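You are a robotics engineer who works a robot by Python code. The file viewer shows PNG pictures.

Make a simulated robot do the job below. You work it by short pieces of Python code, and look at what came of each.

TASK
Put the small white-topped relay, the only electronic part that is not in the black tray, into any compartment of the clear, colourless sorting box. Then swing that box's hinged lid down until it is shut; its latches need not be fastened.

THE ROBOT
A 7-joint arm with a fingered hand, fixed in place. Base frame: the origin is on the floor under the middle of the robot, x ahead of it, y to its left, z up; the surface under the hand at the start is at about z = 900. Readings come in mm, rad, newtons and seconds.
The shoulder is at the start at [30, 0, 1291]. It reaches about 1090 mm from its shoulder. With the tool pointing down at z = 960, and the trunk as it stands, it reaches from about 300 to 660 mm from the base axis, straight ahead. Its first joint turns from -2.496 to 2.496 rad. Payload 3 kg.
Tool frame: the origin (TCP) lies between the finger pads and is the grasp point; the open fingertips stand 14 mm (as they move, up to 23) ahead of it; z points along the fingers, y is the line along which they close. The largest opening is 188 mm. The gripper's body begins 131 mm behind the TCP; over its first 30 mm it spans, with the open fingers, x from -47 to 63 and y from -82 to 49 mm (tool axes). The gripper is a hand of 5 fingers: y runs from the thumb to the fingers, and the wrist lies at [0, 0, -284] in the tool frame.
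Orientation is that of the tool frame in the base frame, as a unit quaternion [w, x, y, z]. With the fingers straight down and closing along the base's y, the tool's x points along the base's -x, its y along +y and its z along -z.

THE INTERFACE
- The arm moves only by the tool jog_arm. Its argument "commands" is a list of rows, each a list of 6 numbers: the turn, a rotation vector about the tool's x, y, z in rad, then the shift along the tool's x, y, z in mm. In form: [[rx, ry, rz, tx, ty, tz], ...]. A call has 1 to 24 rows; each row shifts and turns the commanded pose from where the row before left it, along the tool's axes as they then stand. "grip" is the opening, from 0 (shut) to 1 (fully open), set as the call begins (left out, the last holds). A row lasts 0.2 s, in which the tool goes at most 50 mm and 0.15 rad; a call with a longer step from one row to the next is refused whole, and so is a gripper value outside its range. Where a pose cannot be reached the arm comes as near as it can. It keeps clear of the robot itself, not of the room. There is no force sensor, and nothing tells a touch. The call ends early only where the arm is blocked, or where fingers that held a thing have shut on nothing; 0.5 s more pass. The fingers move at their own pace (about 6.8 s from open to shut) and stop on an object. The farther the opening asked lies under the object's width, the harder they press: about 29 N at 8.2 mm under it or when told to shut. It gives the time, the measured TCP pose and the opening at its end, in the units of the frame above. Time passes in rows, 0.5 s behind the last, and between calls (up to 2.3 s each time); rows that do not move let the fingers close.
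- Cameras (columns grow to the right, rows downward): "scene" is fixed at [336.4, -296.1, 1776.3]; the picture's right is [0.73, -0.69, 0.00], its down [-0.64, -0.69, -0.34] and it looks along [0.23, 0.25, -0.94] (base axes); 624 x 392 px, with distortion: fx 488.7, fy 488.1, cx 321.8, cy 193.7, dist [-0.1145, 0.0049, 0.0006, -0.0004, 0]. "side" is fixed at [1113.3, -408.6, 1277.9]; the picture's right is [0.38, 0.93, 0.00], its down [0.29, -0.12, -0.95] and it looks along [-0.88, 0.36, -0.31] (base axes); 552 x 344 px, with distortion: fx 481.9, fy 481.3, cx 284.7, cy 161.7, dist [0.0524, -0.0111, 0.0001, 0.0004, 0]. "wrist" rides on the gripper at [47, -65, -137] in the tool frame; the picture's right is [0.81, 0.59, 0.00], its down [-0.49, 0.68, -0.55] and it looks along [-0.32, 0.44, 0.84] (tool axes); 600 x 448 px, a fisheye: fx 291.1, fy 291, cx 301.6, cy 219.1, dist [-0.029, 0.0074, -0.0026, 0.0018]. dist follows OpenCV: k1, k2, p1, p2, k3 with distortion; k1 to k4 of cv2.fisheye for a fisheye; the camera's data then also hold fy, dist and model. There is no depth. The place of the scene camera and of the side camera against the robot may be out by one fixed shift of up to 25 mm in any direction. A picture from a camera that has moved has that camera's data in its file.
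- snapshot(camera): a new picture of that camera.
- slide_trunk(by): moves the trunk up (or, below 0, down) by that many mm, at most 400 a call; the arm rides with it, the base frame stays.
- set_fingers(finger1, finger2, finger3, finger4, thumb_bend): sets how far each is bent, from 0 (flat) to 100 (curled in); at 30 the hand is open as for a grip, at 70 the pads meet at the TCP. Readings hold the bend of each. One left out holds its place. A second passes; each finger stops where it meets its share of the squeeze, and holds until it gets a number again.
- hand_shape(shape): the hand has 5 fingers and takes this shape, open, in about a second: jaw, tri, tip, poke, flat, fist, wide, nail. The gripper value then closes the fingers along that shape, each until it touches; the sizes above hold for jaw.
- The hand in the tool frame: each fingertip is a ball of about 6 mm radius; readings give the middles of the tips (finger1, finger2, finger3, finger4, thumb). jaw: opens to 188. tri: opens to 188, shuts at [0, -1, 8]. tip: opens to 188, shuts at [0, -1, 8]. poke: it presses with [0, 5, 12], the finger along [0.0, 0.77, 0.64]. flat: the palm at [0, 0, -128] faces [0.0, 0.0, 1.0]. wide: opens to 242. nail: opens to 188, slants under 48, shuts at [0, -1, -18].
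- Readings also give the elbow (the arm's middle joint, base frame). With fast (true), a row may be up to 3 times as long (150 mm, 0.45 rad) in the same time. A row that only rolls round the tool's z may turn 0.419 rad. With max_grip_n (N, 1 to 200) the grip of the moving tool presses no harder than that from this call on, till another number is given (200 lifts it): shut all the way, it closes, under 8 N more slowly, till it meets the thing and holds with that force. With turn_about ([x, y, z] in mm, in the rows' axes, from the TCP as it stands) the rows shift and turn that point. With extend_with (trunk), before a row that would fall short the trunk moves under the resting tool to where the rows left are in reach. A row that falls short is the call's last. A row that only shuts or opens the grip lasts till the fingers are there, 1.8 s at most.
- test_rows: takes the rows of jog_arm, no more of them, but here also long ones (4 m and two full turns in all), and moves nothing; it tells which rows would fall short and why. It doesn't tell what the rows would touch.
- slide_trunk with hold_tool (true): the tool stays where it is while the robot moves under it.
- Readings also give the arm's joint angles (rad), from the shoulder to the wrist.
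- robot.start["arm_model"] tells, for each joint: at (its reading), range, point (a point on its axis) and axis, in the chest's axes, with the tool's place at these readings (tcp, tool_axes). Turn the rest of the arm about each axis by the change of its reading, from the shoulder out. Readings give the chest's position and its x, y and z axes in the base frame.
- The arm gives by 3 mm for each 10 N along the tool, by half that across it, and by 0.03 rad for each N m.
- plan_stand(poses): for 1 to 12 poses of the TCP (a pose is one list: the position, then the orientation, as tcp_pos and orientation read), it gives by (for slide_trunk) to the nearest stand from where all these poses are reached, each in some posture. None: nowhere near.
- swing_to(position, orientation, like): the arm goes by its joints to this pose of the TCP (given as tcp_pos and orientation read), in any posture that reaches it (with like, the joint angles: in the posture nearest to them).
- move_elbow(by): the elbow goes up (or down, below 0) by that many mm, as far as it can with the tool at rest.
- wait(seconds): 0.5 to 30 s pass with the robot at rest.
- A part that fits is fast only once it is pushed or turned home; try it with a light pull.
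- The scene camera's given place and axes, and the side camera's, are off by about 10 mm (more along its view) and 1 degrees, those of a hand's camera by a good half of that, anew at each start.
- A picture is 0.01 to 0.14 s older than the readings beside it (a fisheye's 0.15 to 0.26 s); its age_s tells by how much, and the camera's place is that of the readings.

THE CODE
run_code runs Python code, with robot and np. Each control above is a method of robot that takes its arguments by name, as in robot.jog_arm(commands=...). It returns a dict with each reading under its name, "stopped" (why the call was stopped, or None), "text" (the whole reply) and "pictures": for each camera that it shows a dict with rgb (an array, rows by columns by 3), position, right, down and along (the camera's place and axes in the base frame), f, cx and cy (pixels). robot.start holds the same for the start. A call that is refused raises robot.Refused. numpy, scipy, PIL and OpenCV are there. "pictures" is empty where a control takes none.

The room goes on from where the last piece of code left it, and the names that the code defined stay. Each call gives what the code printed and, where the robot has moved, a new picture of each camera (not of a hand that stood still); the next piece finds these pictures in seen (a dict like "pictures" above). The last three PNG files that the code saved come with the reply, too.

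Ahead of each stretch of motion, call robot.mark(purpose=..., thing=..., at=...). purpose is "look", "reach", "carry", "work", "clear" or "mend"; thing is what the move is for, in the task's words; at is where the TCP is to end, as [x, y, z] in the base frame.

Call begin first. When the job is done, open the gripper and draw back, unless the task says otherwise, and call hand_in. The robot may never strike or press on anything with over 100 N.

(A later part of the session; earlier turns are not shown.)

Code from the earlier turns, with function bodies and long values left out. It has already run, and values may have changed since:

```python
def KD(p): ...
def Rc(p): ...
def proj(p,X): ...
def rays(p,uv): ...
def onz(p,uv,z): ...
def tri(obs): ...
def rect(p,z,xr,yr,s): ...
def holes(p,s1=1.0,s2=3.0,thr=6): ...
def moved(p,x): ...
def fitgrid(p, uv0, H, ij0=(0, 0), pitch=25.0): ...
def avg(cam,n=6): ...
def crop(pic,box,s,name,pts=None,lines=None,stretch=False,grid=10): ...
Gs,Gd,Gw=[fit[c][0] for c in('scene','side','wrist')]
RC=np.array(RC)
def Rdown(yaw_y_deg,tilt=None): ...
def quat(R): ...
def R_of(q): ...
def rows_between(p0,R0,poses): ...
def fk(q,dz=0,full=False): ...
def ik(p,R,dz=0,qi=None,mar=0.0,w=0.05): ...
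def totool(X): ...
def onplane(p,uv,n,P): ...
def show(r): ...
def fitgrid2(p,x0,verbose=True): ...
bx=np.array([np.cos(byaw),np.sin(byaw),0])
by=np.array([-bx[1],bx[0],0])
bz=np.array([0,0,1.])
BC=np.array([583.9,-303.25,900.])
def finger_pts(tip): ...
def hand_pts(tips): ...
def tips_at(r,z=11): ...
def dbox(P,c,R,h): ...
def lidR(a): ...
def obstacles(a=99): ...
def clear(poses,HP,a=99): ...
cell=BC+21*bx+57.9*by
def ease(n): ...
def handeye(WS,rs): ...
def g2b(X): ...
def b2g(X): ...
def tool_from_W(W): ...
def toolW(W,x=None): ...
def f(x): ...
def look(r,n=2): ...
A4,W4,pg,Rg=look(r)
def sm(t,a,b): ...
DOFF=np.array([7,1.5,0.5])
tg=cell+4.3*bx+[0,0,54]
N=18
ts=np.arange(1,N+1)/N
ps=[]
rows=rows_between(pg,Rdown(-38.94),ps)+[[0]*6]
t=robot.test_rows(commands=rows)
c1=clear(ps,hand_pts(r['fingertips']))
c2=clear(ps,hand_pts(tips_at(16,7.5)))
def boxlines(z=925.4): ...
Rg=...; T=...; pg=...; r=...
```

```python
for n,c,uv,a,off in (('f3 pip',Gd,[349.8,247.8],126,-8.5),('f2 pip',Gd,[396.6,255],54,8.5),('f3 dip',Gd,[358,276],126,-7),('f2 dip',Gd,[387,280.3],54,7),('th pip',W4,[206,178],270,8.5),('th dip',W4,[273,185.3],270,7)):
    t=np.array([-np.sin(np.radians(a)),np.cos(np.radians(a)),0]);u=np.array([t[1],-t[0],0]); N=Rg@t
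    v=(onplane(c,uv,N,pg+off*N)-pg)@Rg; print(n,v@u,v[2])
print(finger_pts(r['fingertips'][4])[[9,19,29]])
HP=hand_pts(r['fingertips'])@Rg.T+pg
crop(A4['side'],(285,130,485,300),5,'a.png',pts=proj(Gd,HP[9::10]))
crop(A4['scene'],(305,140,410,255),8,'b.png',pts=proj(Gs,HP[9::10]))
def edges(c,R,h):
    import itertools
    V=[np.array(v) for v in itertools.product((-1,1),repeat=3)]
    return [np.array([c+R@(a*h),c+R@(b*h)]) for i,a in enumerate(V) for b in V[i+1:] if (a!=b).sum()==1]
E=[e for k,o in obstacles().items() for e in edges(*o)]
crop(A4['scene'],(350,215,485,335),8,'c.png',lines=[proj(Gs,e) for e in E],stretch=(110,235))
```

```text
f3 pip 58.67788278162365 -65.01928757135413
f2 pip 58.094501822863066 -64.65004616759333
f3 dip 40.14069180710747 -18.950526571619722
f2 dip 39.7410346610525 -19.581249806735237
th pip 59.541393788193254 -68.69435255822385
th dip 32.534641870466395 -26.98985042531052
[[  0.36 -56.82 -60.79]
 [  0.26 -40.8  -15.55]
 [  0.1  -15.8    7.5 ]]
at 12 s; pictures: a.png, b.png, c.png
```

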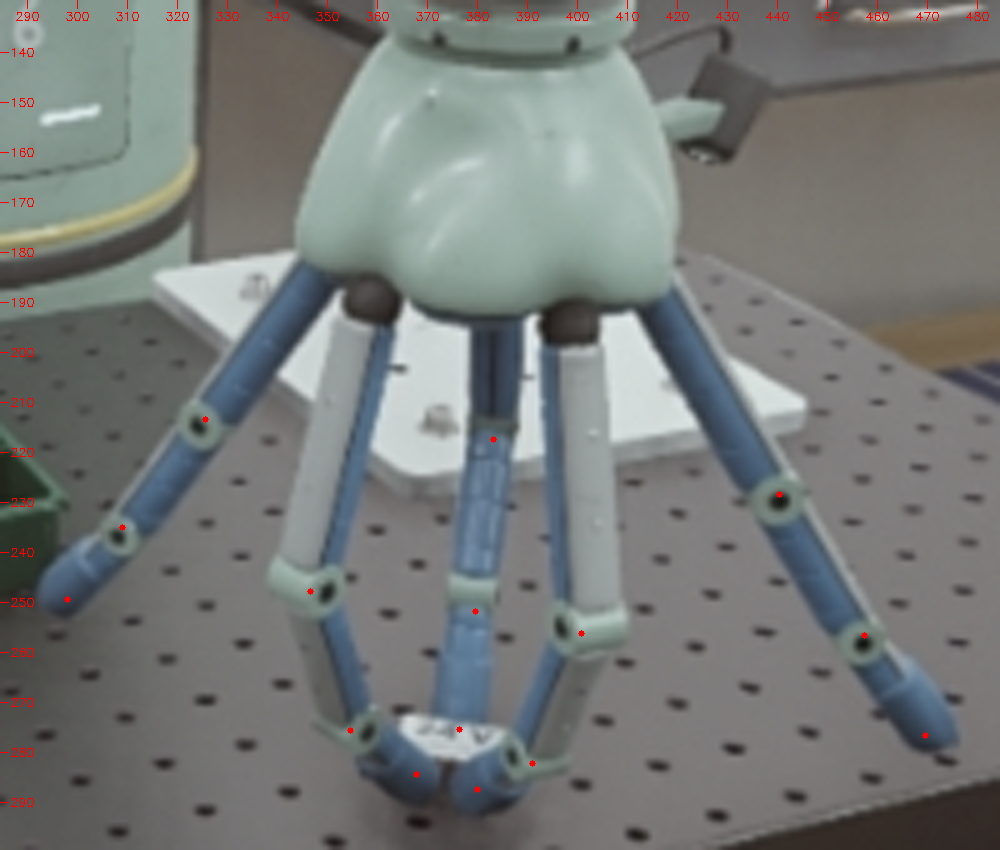

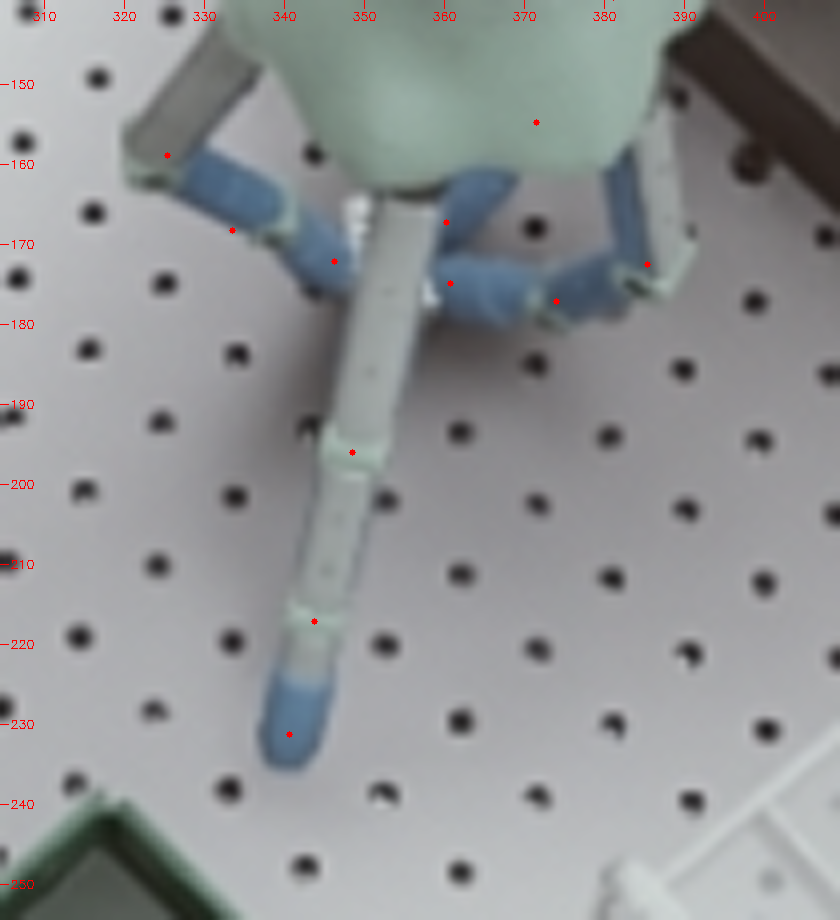

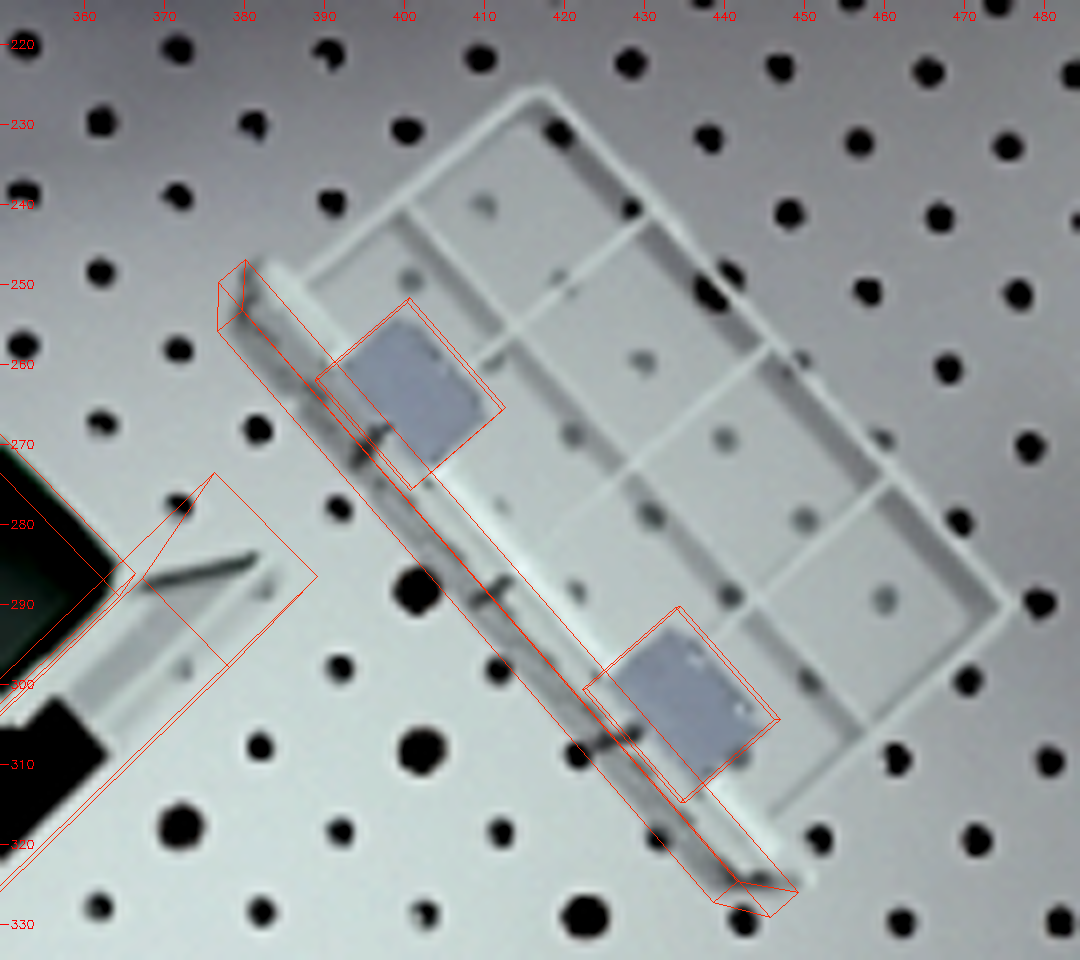

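```python
tg=cell+9*bx+[0,0,54]
ps=[]
for t in ts:
    p=np.array([pg[0]+8*sm(t,.1,.45)+(tg[0]-pg[0]-8)*sm(t,.55,1),pg[1]+(tg[1]-pg[1])*sm(t,.2,1),pg[2]+(962-pg[2])*sm(t,0,.45)+(tg[2]-962)*sm(t,.7,1)])
    ps.append((p,Rdown(-38.94+(38.94-4.1)*sm(t,.1,.55))))
c1=clear(ps,hand_pts(r['fingertips']));c2=clear(ps,hand_pts(tips_at(16,7.5)));print(c1,c2)
rows=rows_between(pg,Rdown(-38.94),ps)+[[0]*6]
t=robot.test_rows(commands=rows);print(t['text'])
if t['text'].startswith('every') and min(*c1.values(),*c2.values())>3:
    robot.mark(purpose='carry',thing='small white-topped relay',at=[float(v) for v in (cell+5*bx+DOFF+[0,0,39]).round()])
    r=robot.jog_arm(commands=rows); show(r)
    A5,W5,pg,Rg=look(r); print(tg)
    T=np.array(r['fingertips'])@Rg.T+pg
    crop(A5['side'],(170,180,320,340),6,'a.png',pts=proj(Gd,T))
    crop(A5['wrist'],(200,110,400,310),5,'c.png',pts=proj(W5,T),lines=[proj(W5,l) for l in boxlines()])
```

```text
{'lid': np.float64(22.3), 'latch1': np.float64(5.5), 'latch2': np.float64(34.9), 'greenlid': np.float64(66.4), 'green': np.float64(29.6), 'tray': np.float64(33.5)} {'lid': np.float64(9.2), 'latch1': np.float64(5.2), 'latch2': np.float64(26.0), 'greenlid': np.float64(63.1), 'green': np.float64(11.2), 'tray': np.float64(27.1)}
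every row is in reach
fingertips at the last pose, as now bent (base frame): [[595.0, -125.0, 955.0], [636.0, -238.0, 947.0], [635.0, -254.0, 947.0], [579.0, -360.0, 955.0], [609.0, -244.0, 946.0]]
{'stopped': None, 'time': 16.0, 'tcp_pos': [625.9, -245.7, 953.7], 'orientation': [0.0, 0.733, 0.68, 0.0], 'finger_gap': 18.1, 'shape': 'tip', 'bend': [16.0, 67.0, 67.0, 16.0, 66.0], 'fingertips': [[113.4, -36.6, 1.4], [7.8, 9.8, 6.8], [-7.7, 9.8, 6.7], [-113.8, -37.2, 1.0], [0.1, -15.8, 7.5]], 'joint angles': [0.302, 0.508, 0.061, 0.014, -0.007, 0.52, -0.347], 'elbow': [444.2, -162.3, 1323.4], "joints allow a turn about the tool's z of": [3.316, -2.793], 'trunk travel left (down, up)': [-250.0, 240.0], 'chest position': [-0.6, -0.8, 1224.9]}
161 0.25 [0.15 0.26 0.4 ] [-12.7   1.    4.8]
tool in grid [ 617.96 -247.26  954.03] reading-grid [ 7.94  1.56 -0.33] yaw -4.26 z [ 0. -0. -1.]
[ 617.96 -247.64  954.  ]
at 16 s; pictures: scene, wrist, side, a.png, c.png
```

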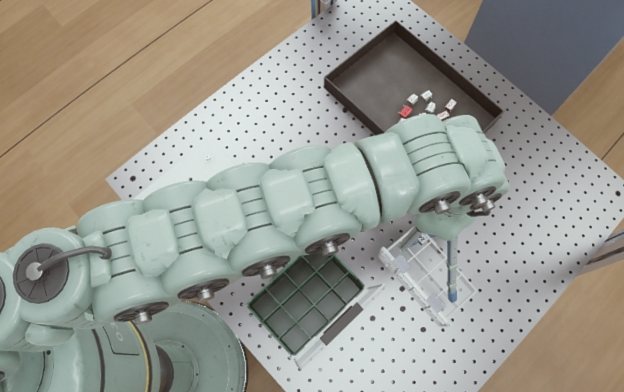

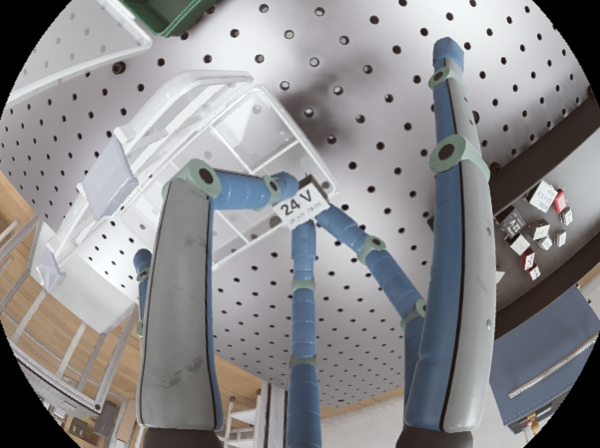

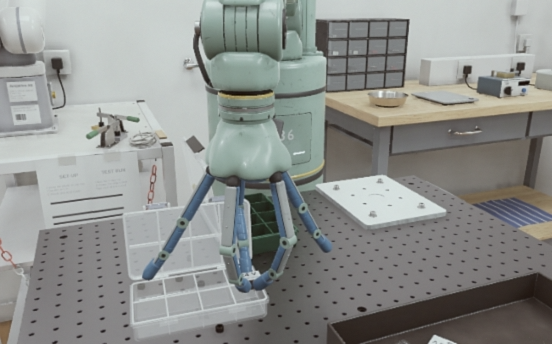

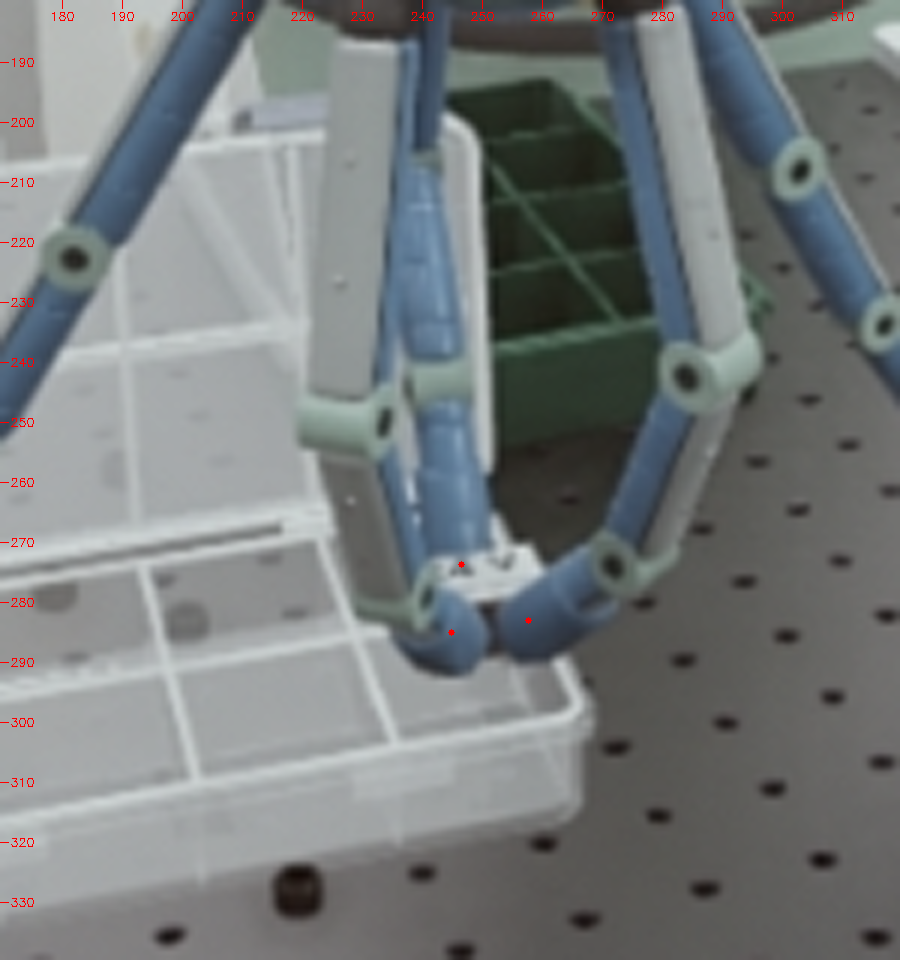

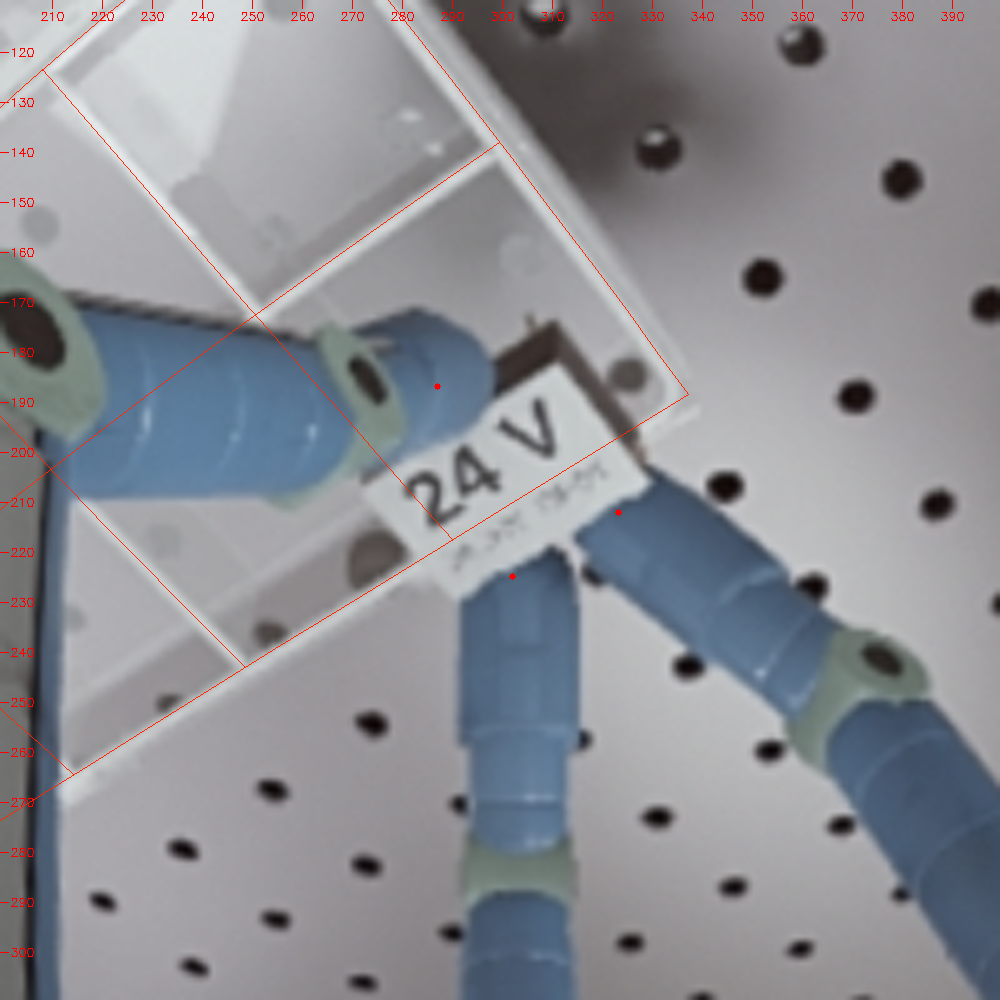

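```python
tg=cell+3.2*bx+[0,0,38.3]
ps=[(np.r_[pg[:2]+(tg-pg)[:2]*sm(t,0,.8),pg[2]+(tg-pg)[2]*sm(t,0,1)],Rdown(-4.2)) for t in np.arange(1,6)/5]
r=robot.jog_arm(commands=rows_between(pg,Rdown(-4.2),ps)+[[0]*6]); show(r)
A6,W6,pg,Rg=look(r); print(tg)
T=np.array(r['fingertips'])@Rg.T+pg
crop(A6['side'],(200,240,300,340),9,'a.png',pts=proj(Gd,T))
crop(A6['wrist'],(200,110,400,310),5,'c.png',pts=proj(W6,T),lines=[proj(W6,l) for l in boxlines()])
```

```text
{'stopped': None, 'time': 17.7, 'tcp_pos': [620.4, -245.4, 938.9], 'orientation': [0.0, 0.733, 0.68, 0.0], 'finger_gap': 18.1, 'shape': 'tip', 'bend': [16.0, 67.0, 67.0, 16.0, 65.0], 'fingertips': [[113.4, -36.6, 1.4], [7.6, 10.7, 6.8], [-8.2, 10.8, 7.4], [-113.8, -37.2, 1.0], [0.6, -16.2, 7.1]], 'joint angles': [0.3, 0.503, 0.063, 0.038, -0.009, 0.492, -0.353], 'elbow': [441.4, -165.1, 1318.7], "joints allow a turn about the tool's z of": [3.316, -2.793], 'trunk travel left (down, up)': [-250.0, 240.0], 'chest position': [-0.6, -0.8, 1224.9]}
139 0.26 [0.06 0.35 0.44] [-12.7   2.1   3.9]
tool in grid [ 612.88 -247.71  937.86] reading-grid [7.52 2.31 1.04] yaw -4.27 z [ 0. -0. -1.]
[ 612.18 -247.23  938.3 ]
at 18 s; pictures: scene, wrist, side, a.png, c.png
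```

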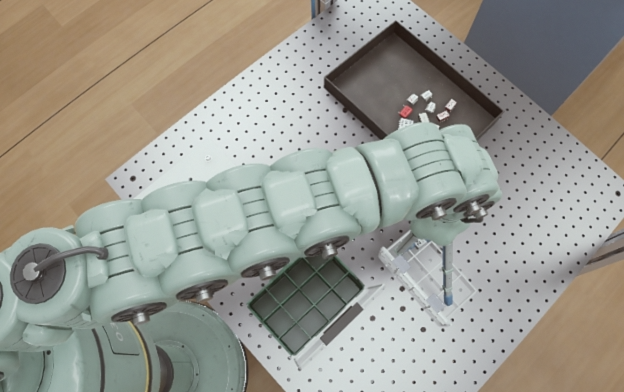

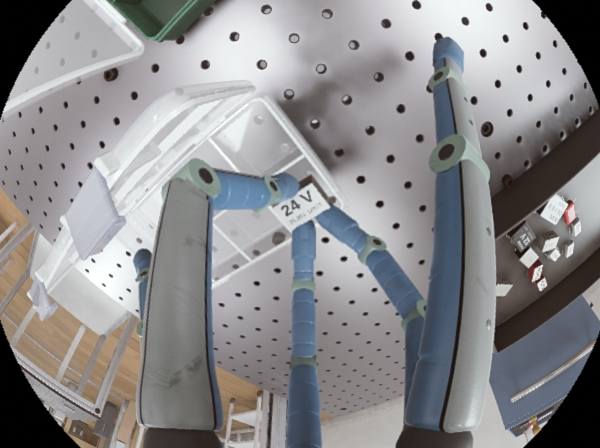

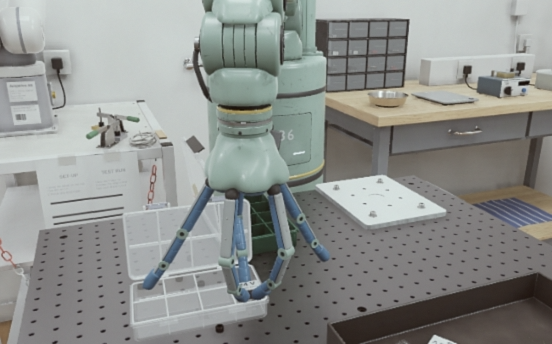

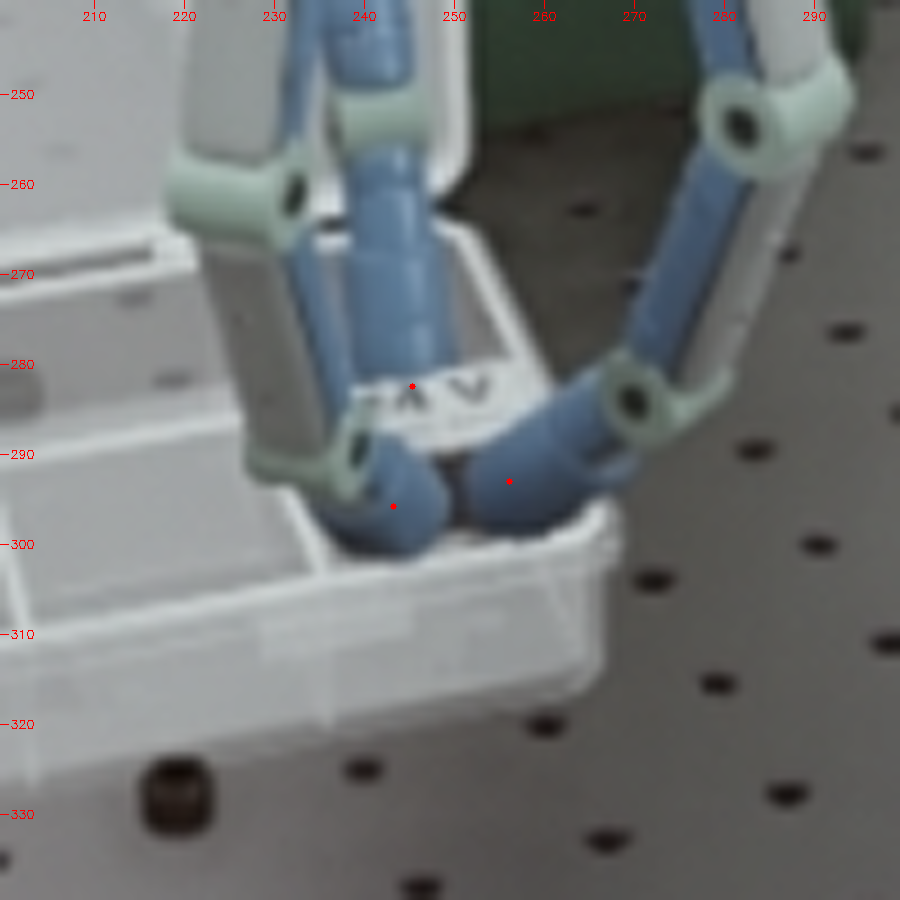

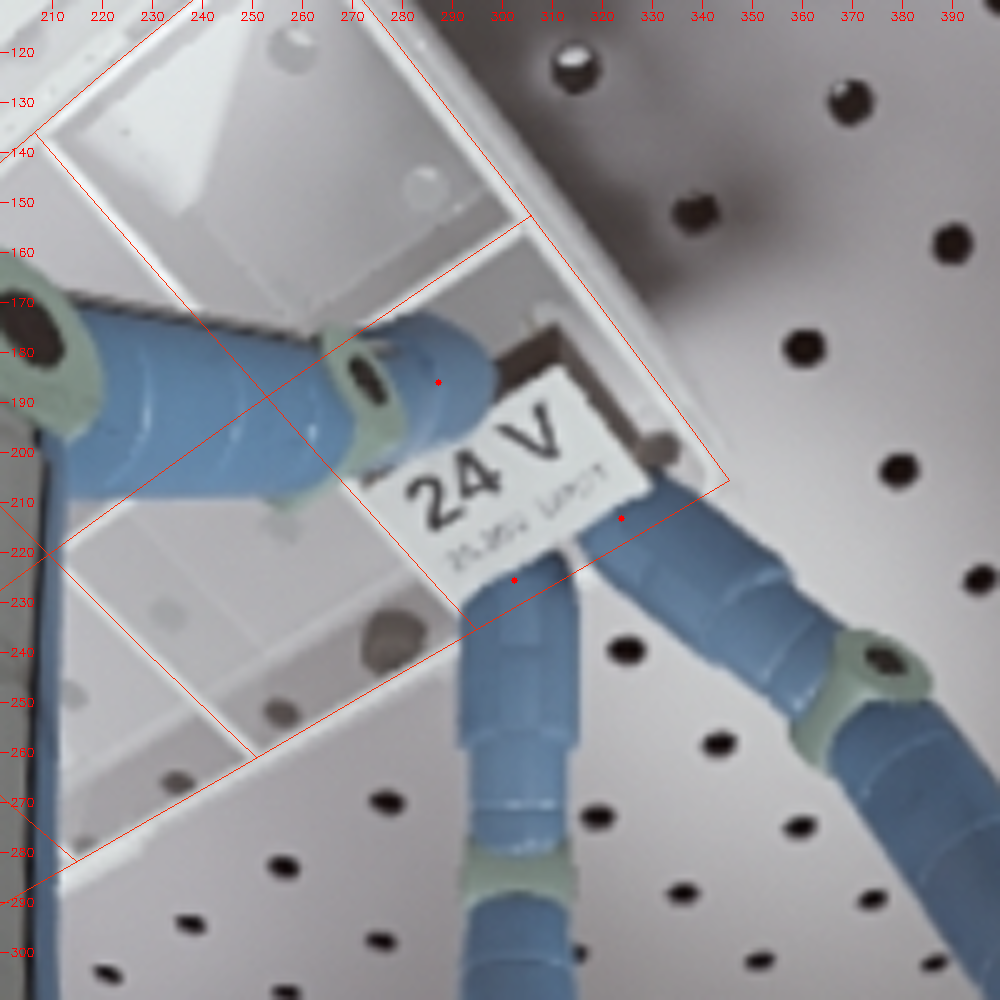

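```python
robot.mark(purpose='clear',thing='small white-topped relay',at=[620,-245,941])
r=robot.jog_arm(commands=[[0]*6,[0,0,0,0,0,-1],[0,0,0,0,0,-1],[0]*6],grip=0.14); show(r)
A7,W7,pg,Rg=look(r)
T=np.array(r['fingertips'])@Rg.T+pg
crop(A7['side'],(200,240,300,340),9,'a.png',pts=proj(Gd,T))
crop(A7['wrist'],(200,110,400,310),5,'c.png',pts=proj(W7,T),lines=[proj(W7,l) for l in boxlines()])
```

```text
{'stopped': None, 'time': 19.6, 'tcp_pos': [618.1, -245.6, 940.6], 'orientation': [0.0, 0.733, 0.68, 0.0], 'finger_gap': 26.0, 'shape': 'tip', 'bend': [0.0, 65.0, 65.0, 2.0, 64.0], 'fingertips': [[138.0, -45.3, -18.1], [11.6, 14.4, 7.7], [-10.7, 14.7, 7.3], [-132.1, -42.9, -12.4], [-0.4, -19.2, 8.8]], 'joint angles': [0.3, 0.501, 0.065, 0.042, -0.01, 0.49, -0.353], 'elbow': [439.2, -165.1, 1323.9], "joints allow a turn about the tool's z of": [3.316, -2.793], 'trunk travel left (down, up)': [-250.0, 240.0], 'chest position': [-0.7, -0.8, 1224.9]}
150 0.25 [0.23 0.34 0.39] [-13.5   0.9   3.4]
tool in grid [ 612.14 -247.53  940.08] reading-grid [5.96 1.93 0.52] yaw -4.27 z [ 0. -0. -1.]
at 20 s; pictures: scene, wrist, side, a.png, c.png
```

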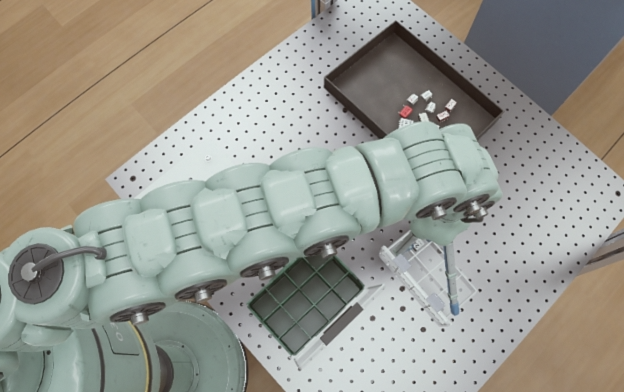

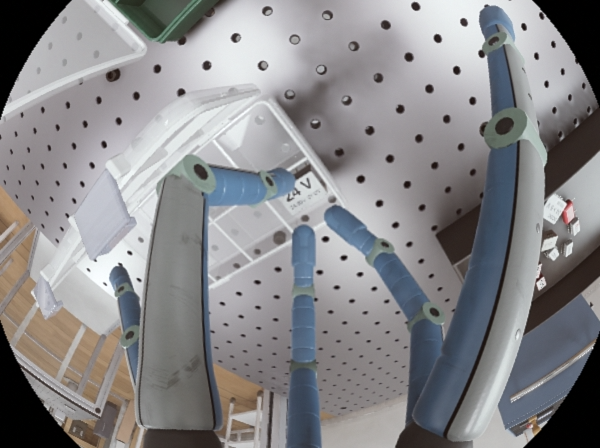

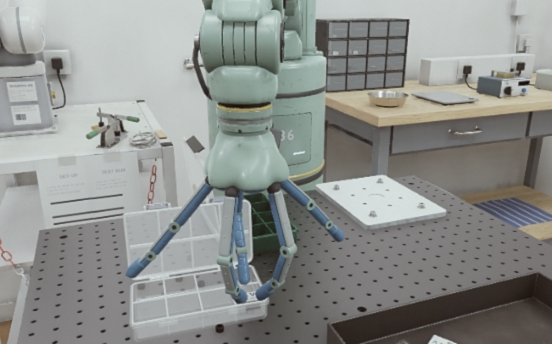

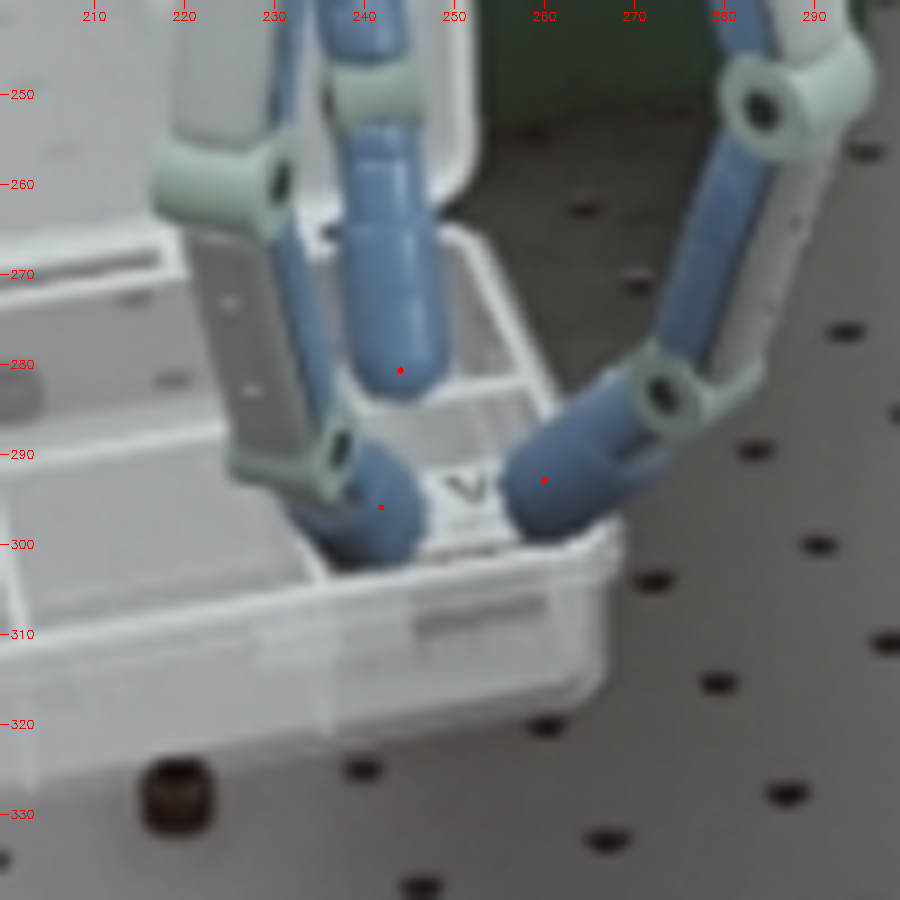

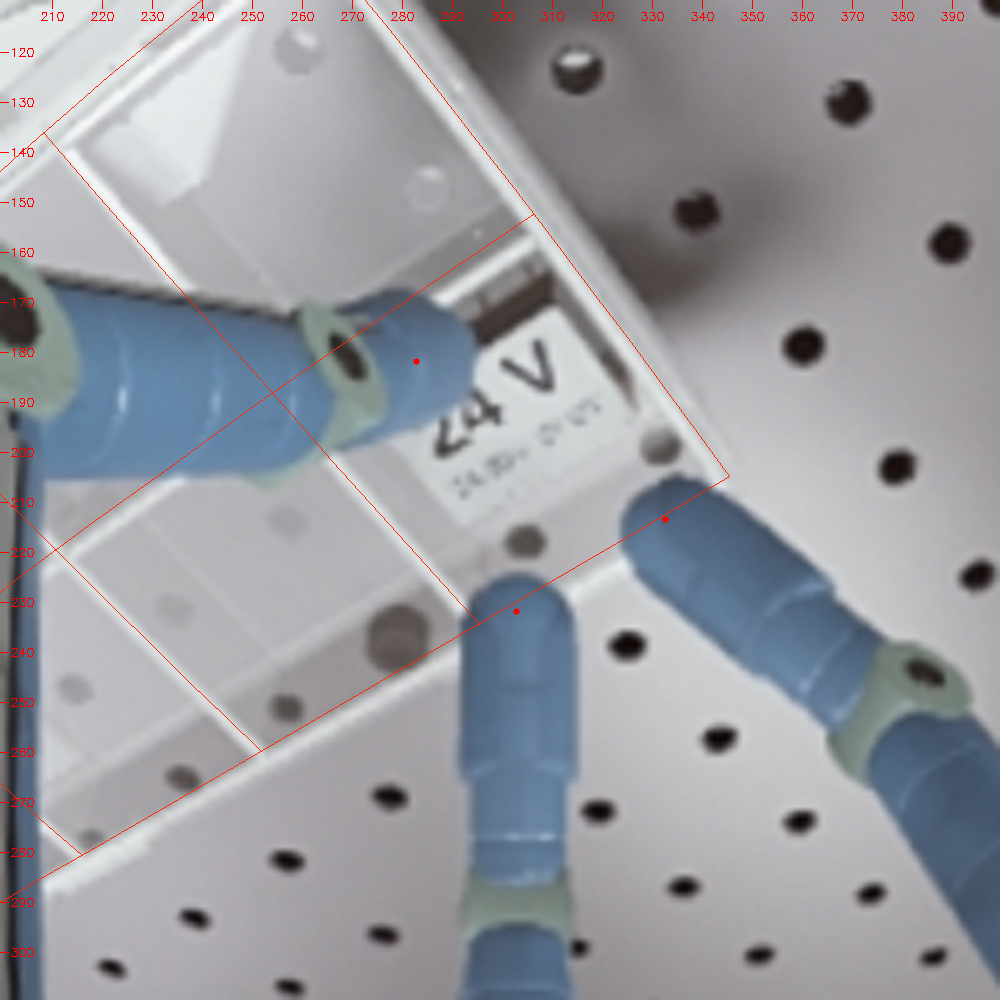

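```python
BC=np.array([583.9,-303.25,900.])+2.0*bx; HG=BC-45*bx+26*bz
E=[np.linspace(e[0],e[1],8) for k,o in obstacles().items() if k[0]=='l' or k=='greenlid' for e in edges(*o)]
crop(A7['scene'],(350,215,485,335),8,'a.png',lines=[proj(Gs,e) for e in E+boxlines()],stretch=(110,235))
crop(A7['side'],(115,190,280,344),7,'b.png',lines=[proj(Gd,e) for e in E+boxlines()])
crop(A7['wrist'],(0,0,360,360),3,'c.png',lines=[proj(W7,e) for e in E+boxlines()],grid=20)
```

```text
at 20 s; pictures: a.png, b.png, c.png
```

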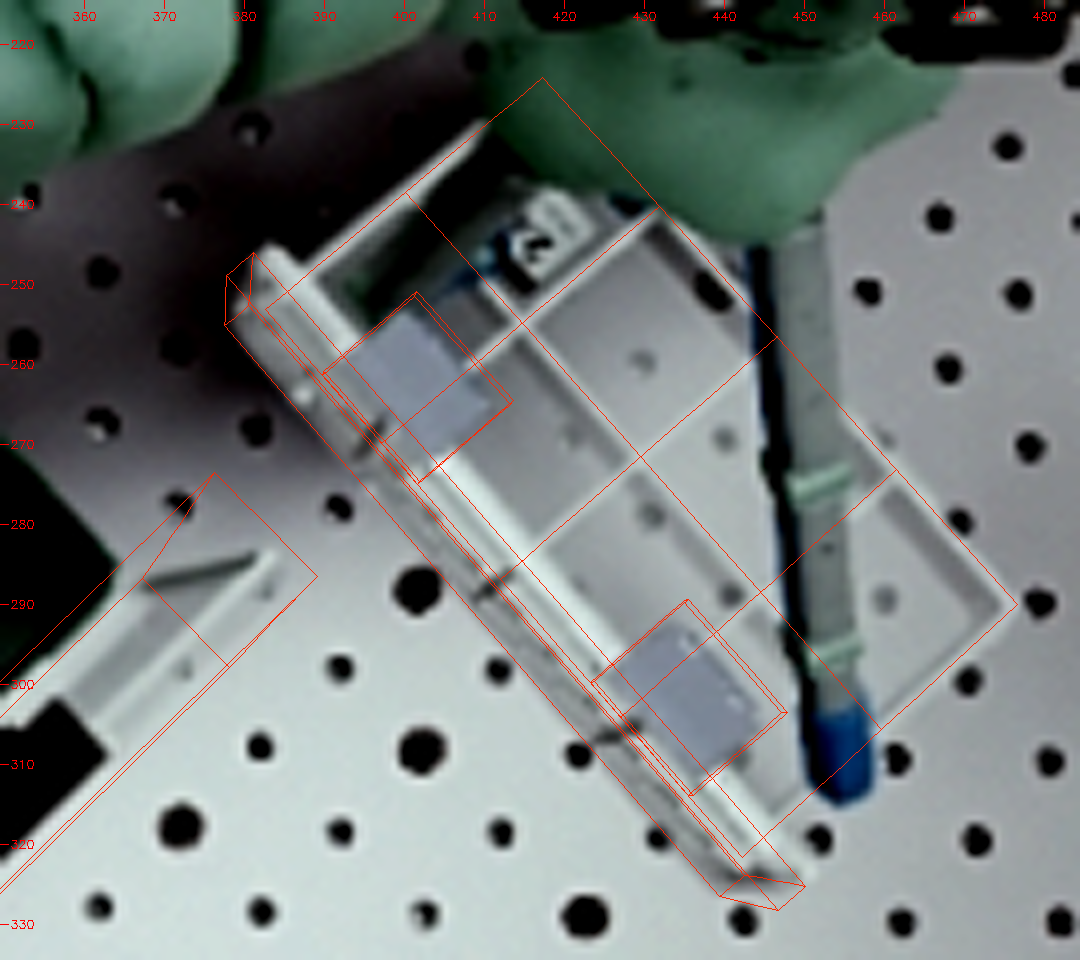

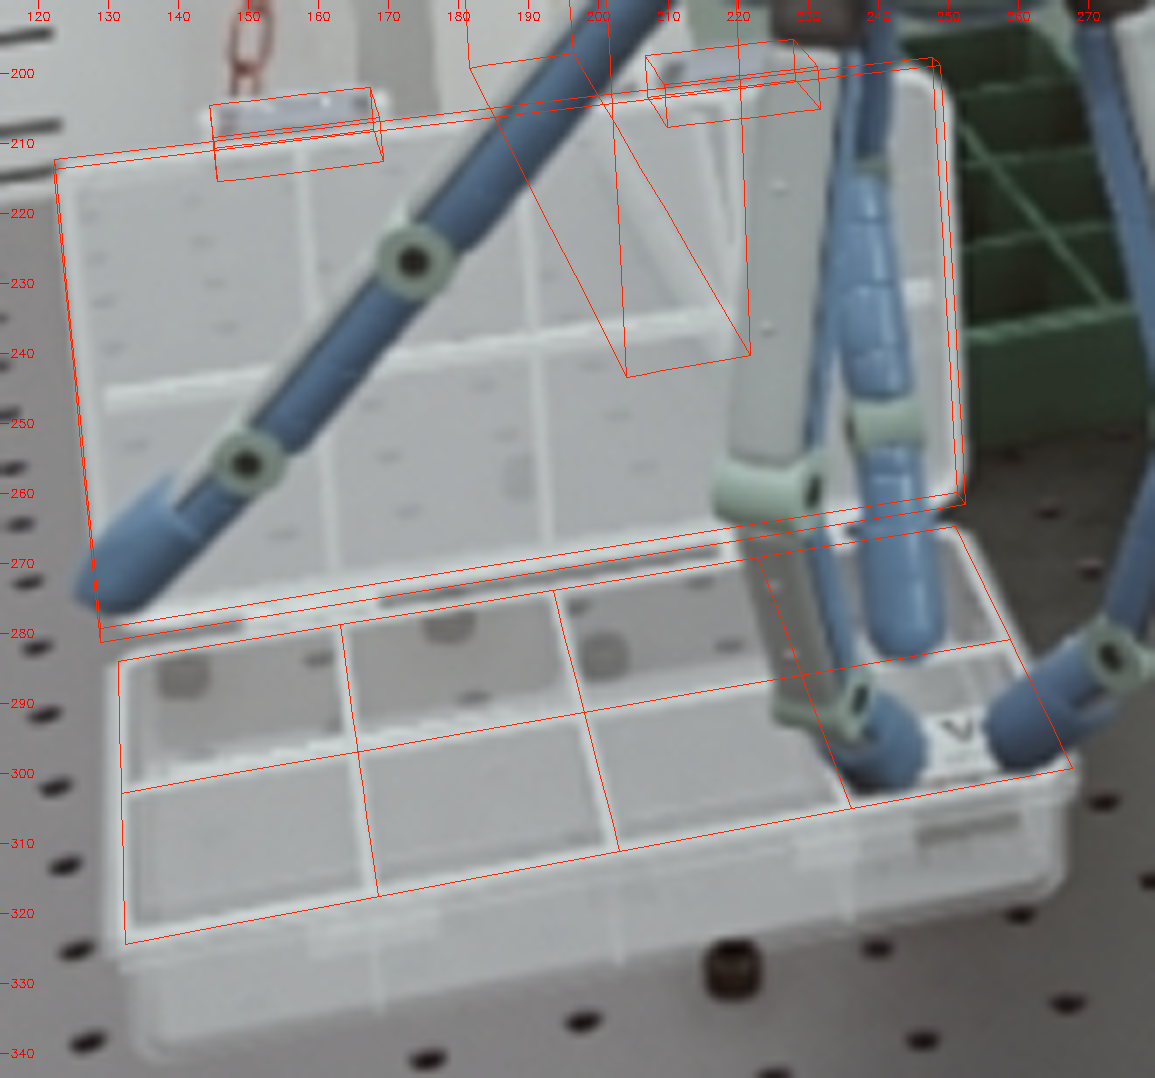

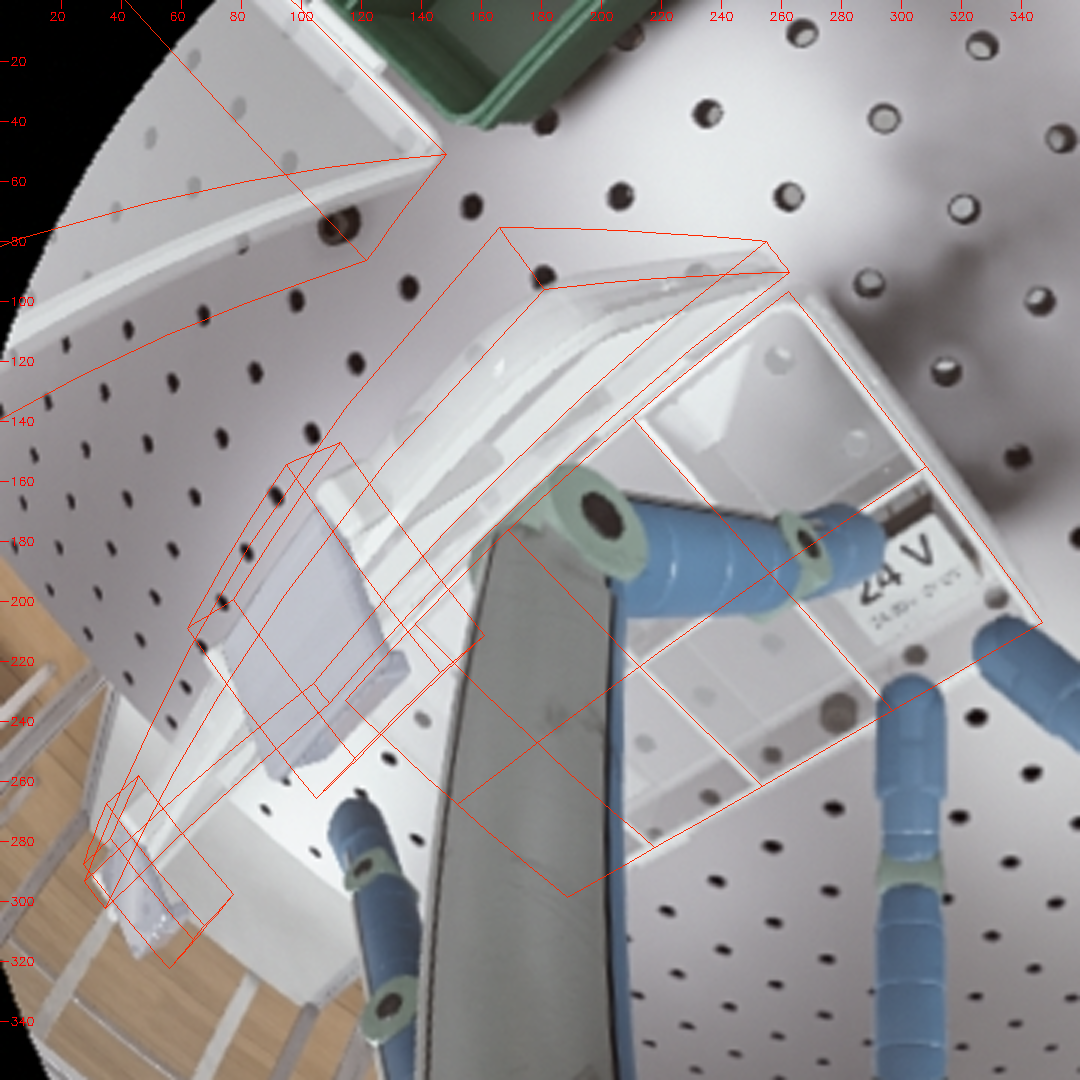

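```python
from scipy.interpolate import PchipInterpolator
byaw=np.radians(-4.9); bx=np.array([np.cos(byaw),np.sin(byaw),0]); by=np.array([-bx[1],bx[0],0]); BC=np.array([585.2,-303.0,900.]); HG=BC-45*bx+26*bz
K=np.array([pg,pg+[0.5,1,5],pg+[5,10,12],pg+[9,17,26],pg+[8,16,62],[608,-246,1045],[585,-272,1066]])
tk=[0,1,2,3,5,8,11]
ps=[(p,Rdown(-4.2)) for p in PchipInterpolator(tk,K)(np.arange(1,12))]
HP=hand_pts(r['fingertips'])
for p in ps: print(p[0],{k:float(v) for k,v in clear([p],HP).items()})
rows=rows_between(pg,Rdown(-4.2),ps)
t=robot.test_rows(commands=rows);print(t['text'])
if t['text'].startswith('every') and min(clear(ps[1:],HP).values())>3:
    robot.mark(purpose='clear',thing='small white-topped relay',at=[592,-270,1066])
    r=robot.jog_arm(commands=rows); show(r)
    robot.mark(purpose='reach',thing="clear sorting box's hinged lid",at=[514,-305,1014])
    r=robot.hand_shape(shape='poke'); show(r)
    A8,W8,pg,Rg=look(r)
    T=np.array(r['fingertips'])@Rg.T+pg
    crop(A8['side'],(130,40,330,240),5,'a.png',pts=proj(Gd,T))
```

```text
[ 612.64 -246.53  945.08] {'lid': 12.7, 'latch1': -0.4, 'latch2': 25.9, 'greenlid': 60.0, 'green': 78.6, 'tray': 66.0}
[ 617.14 -237.53  952.08] {'lid': 17.5, 'latch1': 7.1, 'latch2': 27.9, 'greenlid': 65.5, 'green': 85.2, 'tray': 61.0}
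[ 621.14 -230.53  966.08] {'lid': 23.8, 'latch1': 15.4, 'latch2': 27.8, 'greenlid': 70.9, 'green': 94.6, 'tray': 61.6}
[ 620.85 -230.82  983.94] {'lid': 29.0, 'latch1': 18.5, 'latch2': 23.3, 'greenlid': 70.5, 'green': 103.6, 'tray': 72.6}
[ 620.14 -231.53 1002.08] {'lid': 33.8, 'latch1': 21.6, 'latch2': 19.2, 'greenlid': 69.6, 'green': 114.5, 'tray': 85.9}
[ 617.79 -234.29 1018.26] {'lid': 37.0, 'latch1': 22.3, 'latch2': 19.6, 'greenlid': 68.3, 'green': 124.1, 'tray': 99.6}
[ 613.31 -239.69 1033.26] {'lid': 41.3, 'latch1': 24.6, 'latch2': 24.9, 'greenlid': 67.3, 'green': 131.5, 'tray': 114.6}
[ 608. -246. 1045.] {'lid': 46.1, 'latch1': 27.8, 'latch2': 33.7, 'greenlid': 65.2, 'green': 136.0, 'tray': 128.2}
[ 601.79 -253.14 1053.88] {'lid': 48.9, 'latch1': 29.8, 'latch2': 42.9, 'greenlid': 61.9, 'green': 138.4, 'tray': 140.7}
[ 594.   -261.93 1061.16] {'lid': 49.0, 'latch1': 29.9, 'latch2': 53.0, 'greenlid': 56.7, 'green': 139.8, 'tray': 153.6}
[ 585. -272. 1066.] {'lid': 46.8, 'latch1': 28.8, 'latch2': 57.9, 'greenlid': 49.5, 'green': 140.1, 'tray': 165.9}
every row is in reach
fingertips at the last pose, as now bent (base frame): [[557.0, -129.0, 1084.0], [608.0, -260.0, 1058.0], [606.0, -282.0, 1058.0], [540.0, -399.0, 1078.0], [573.0, -269.0, 1058.0]]
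{'stopped': None, 'time': 22.2, 'tcp_pos': [592.7, -268.3, 1065.8], 'orientation': [0.001, 0.733, 0.68, 0.0], 'finger_gap': 26.1, 'shape': 'tip', 'bend': [0.0, 64.0, 64.0, 0.0, 64.0], 'fingertips': [[138.0, -45.3, -18.1], [11.5, 15.8, 8.1], [-10.7, 16.5, 7.7], [-136.1, -43.4, -16.4], [-0.4, -19.2, 8.8]], 'joint angles': [0.33, 0.419, 0.077, 0.052, -0.047, 0.557, -0.405], 'elbow': [412.2, -174.2, 1414.3], "joints allow a turn about the tool's z of": [3.491, -2.793], 'trunk travel left (down, up)': [-250.0, 240.0], 'chest position': [-0.7, -0.8, 1224.9]}
{'stopped': None, 'time': 23.8, 'tcp_pos': [591.4, -268.8, 1066.2], 'orientation': [0.0, 0.733, 0.68, 0.0], 'finger_gap': 0.1, 'shape': 'poke', 'bend': [77.0, 77.0, 77.0, 77.0, 84.0], 'fingertips': [[13.1, -4.0, -44.9], [8.0, 11.5, -45.9], [-8.3, 10.0, -46.5], [-12.7, -3.7, -45.5], [0.6, 7.2, 7.0]], 'joint angles': [0.33, 0.419, 0.075, 0.051, -0.049, 0.559, -0.405], 'elbow': [415.2, -171.7, 1416.8], 'trunk travel left (down, up)': [-250.0, 240.0], 'chest position': [-0.6, -0.8, 1224.9]}
284 0.24 [0.13 0.26 0.51] [-13.2   1.9   3.5]
tool in grid [ 585.03 -270.77 1065.78] reading-grid [6.37 1.97 0.42] yaw -4.27 z [ 0.   -0.01 -1.  ]
at 24 s; pictures: scene, wrist, side, a.png
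```

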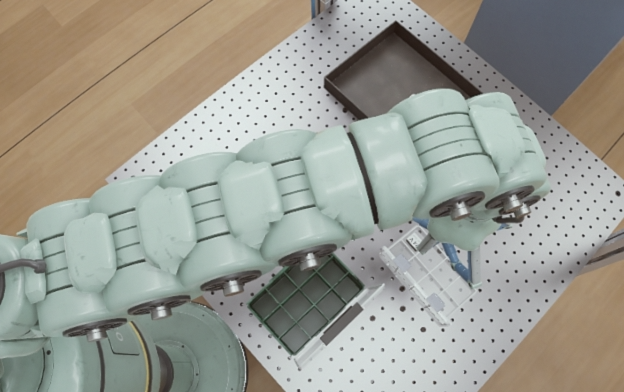

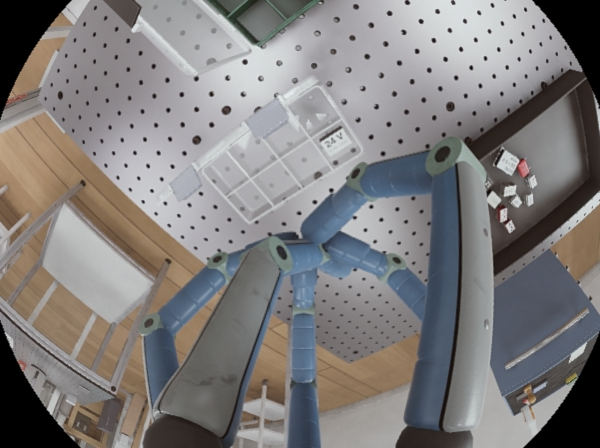

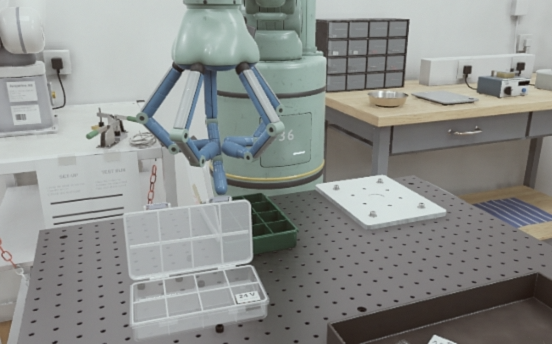

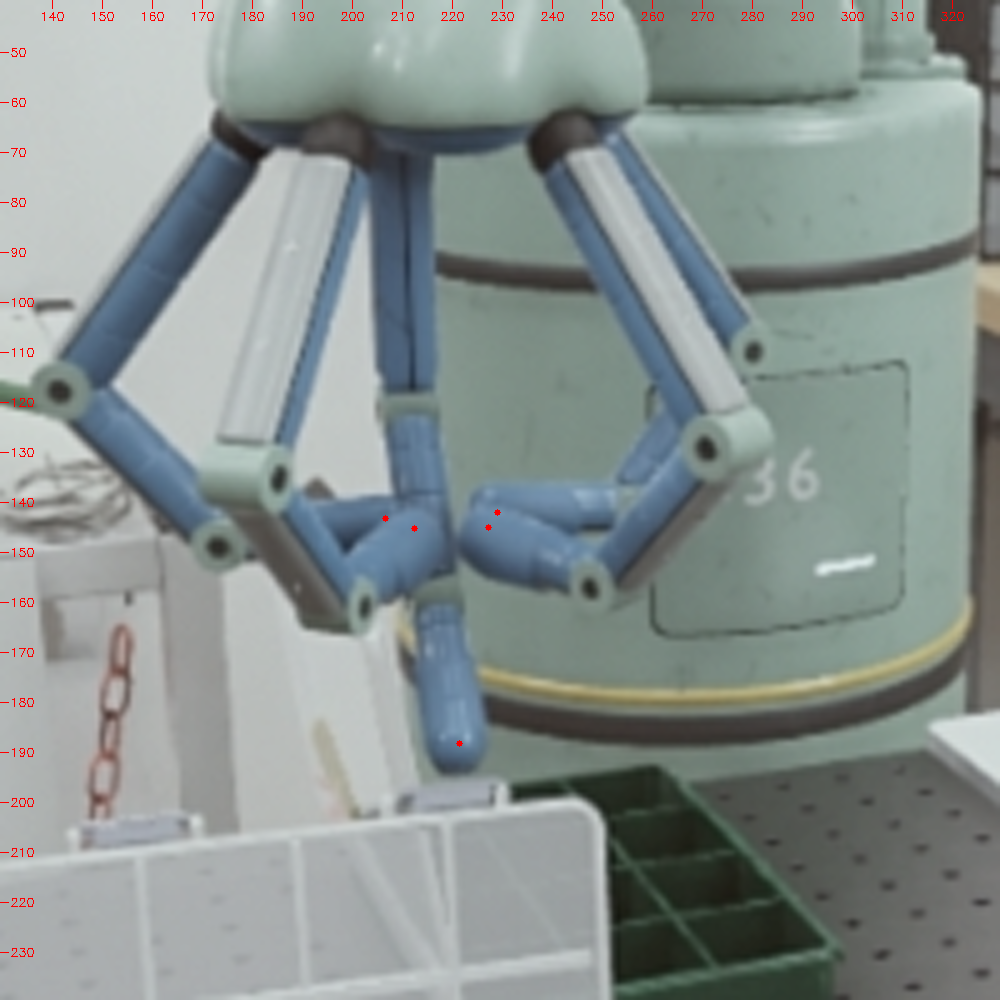

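```python
crop(A8['wrist'],(140,50,380,240),5,'a.png',stretch=(120,250))
E=[np.linspace(e[0],e[1],8) for k,o in obstacles().items() if k[0]=='l' or k=='greenlid' for e in edges(*o)]
crop(A8['wrist'],(90,0,380,240),4,'b.png',lines=[proj(W8,e) for e in E+boxlines()],stretch=(120,250))
crop(A5['wrist'],(20,40,300,300),4,'c.png',stretch=(150,250))
```

```text
at 24 s; pictures: a.png, b.png, c.png
```

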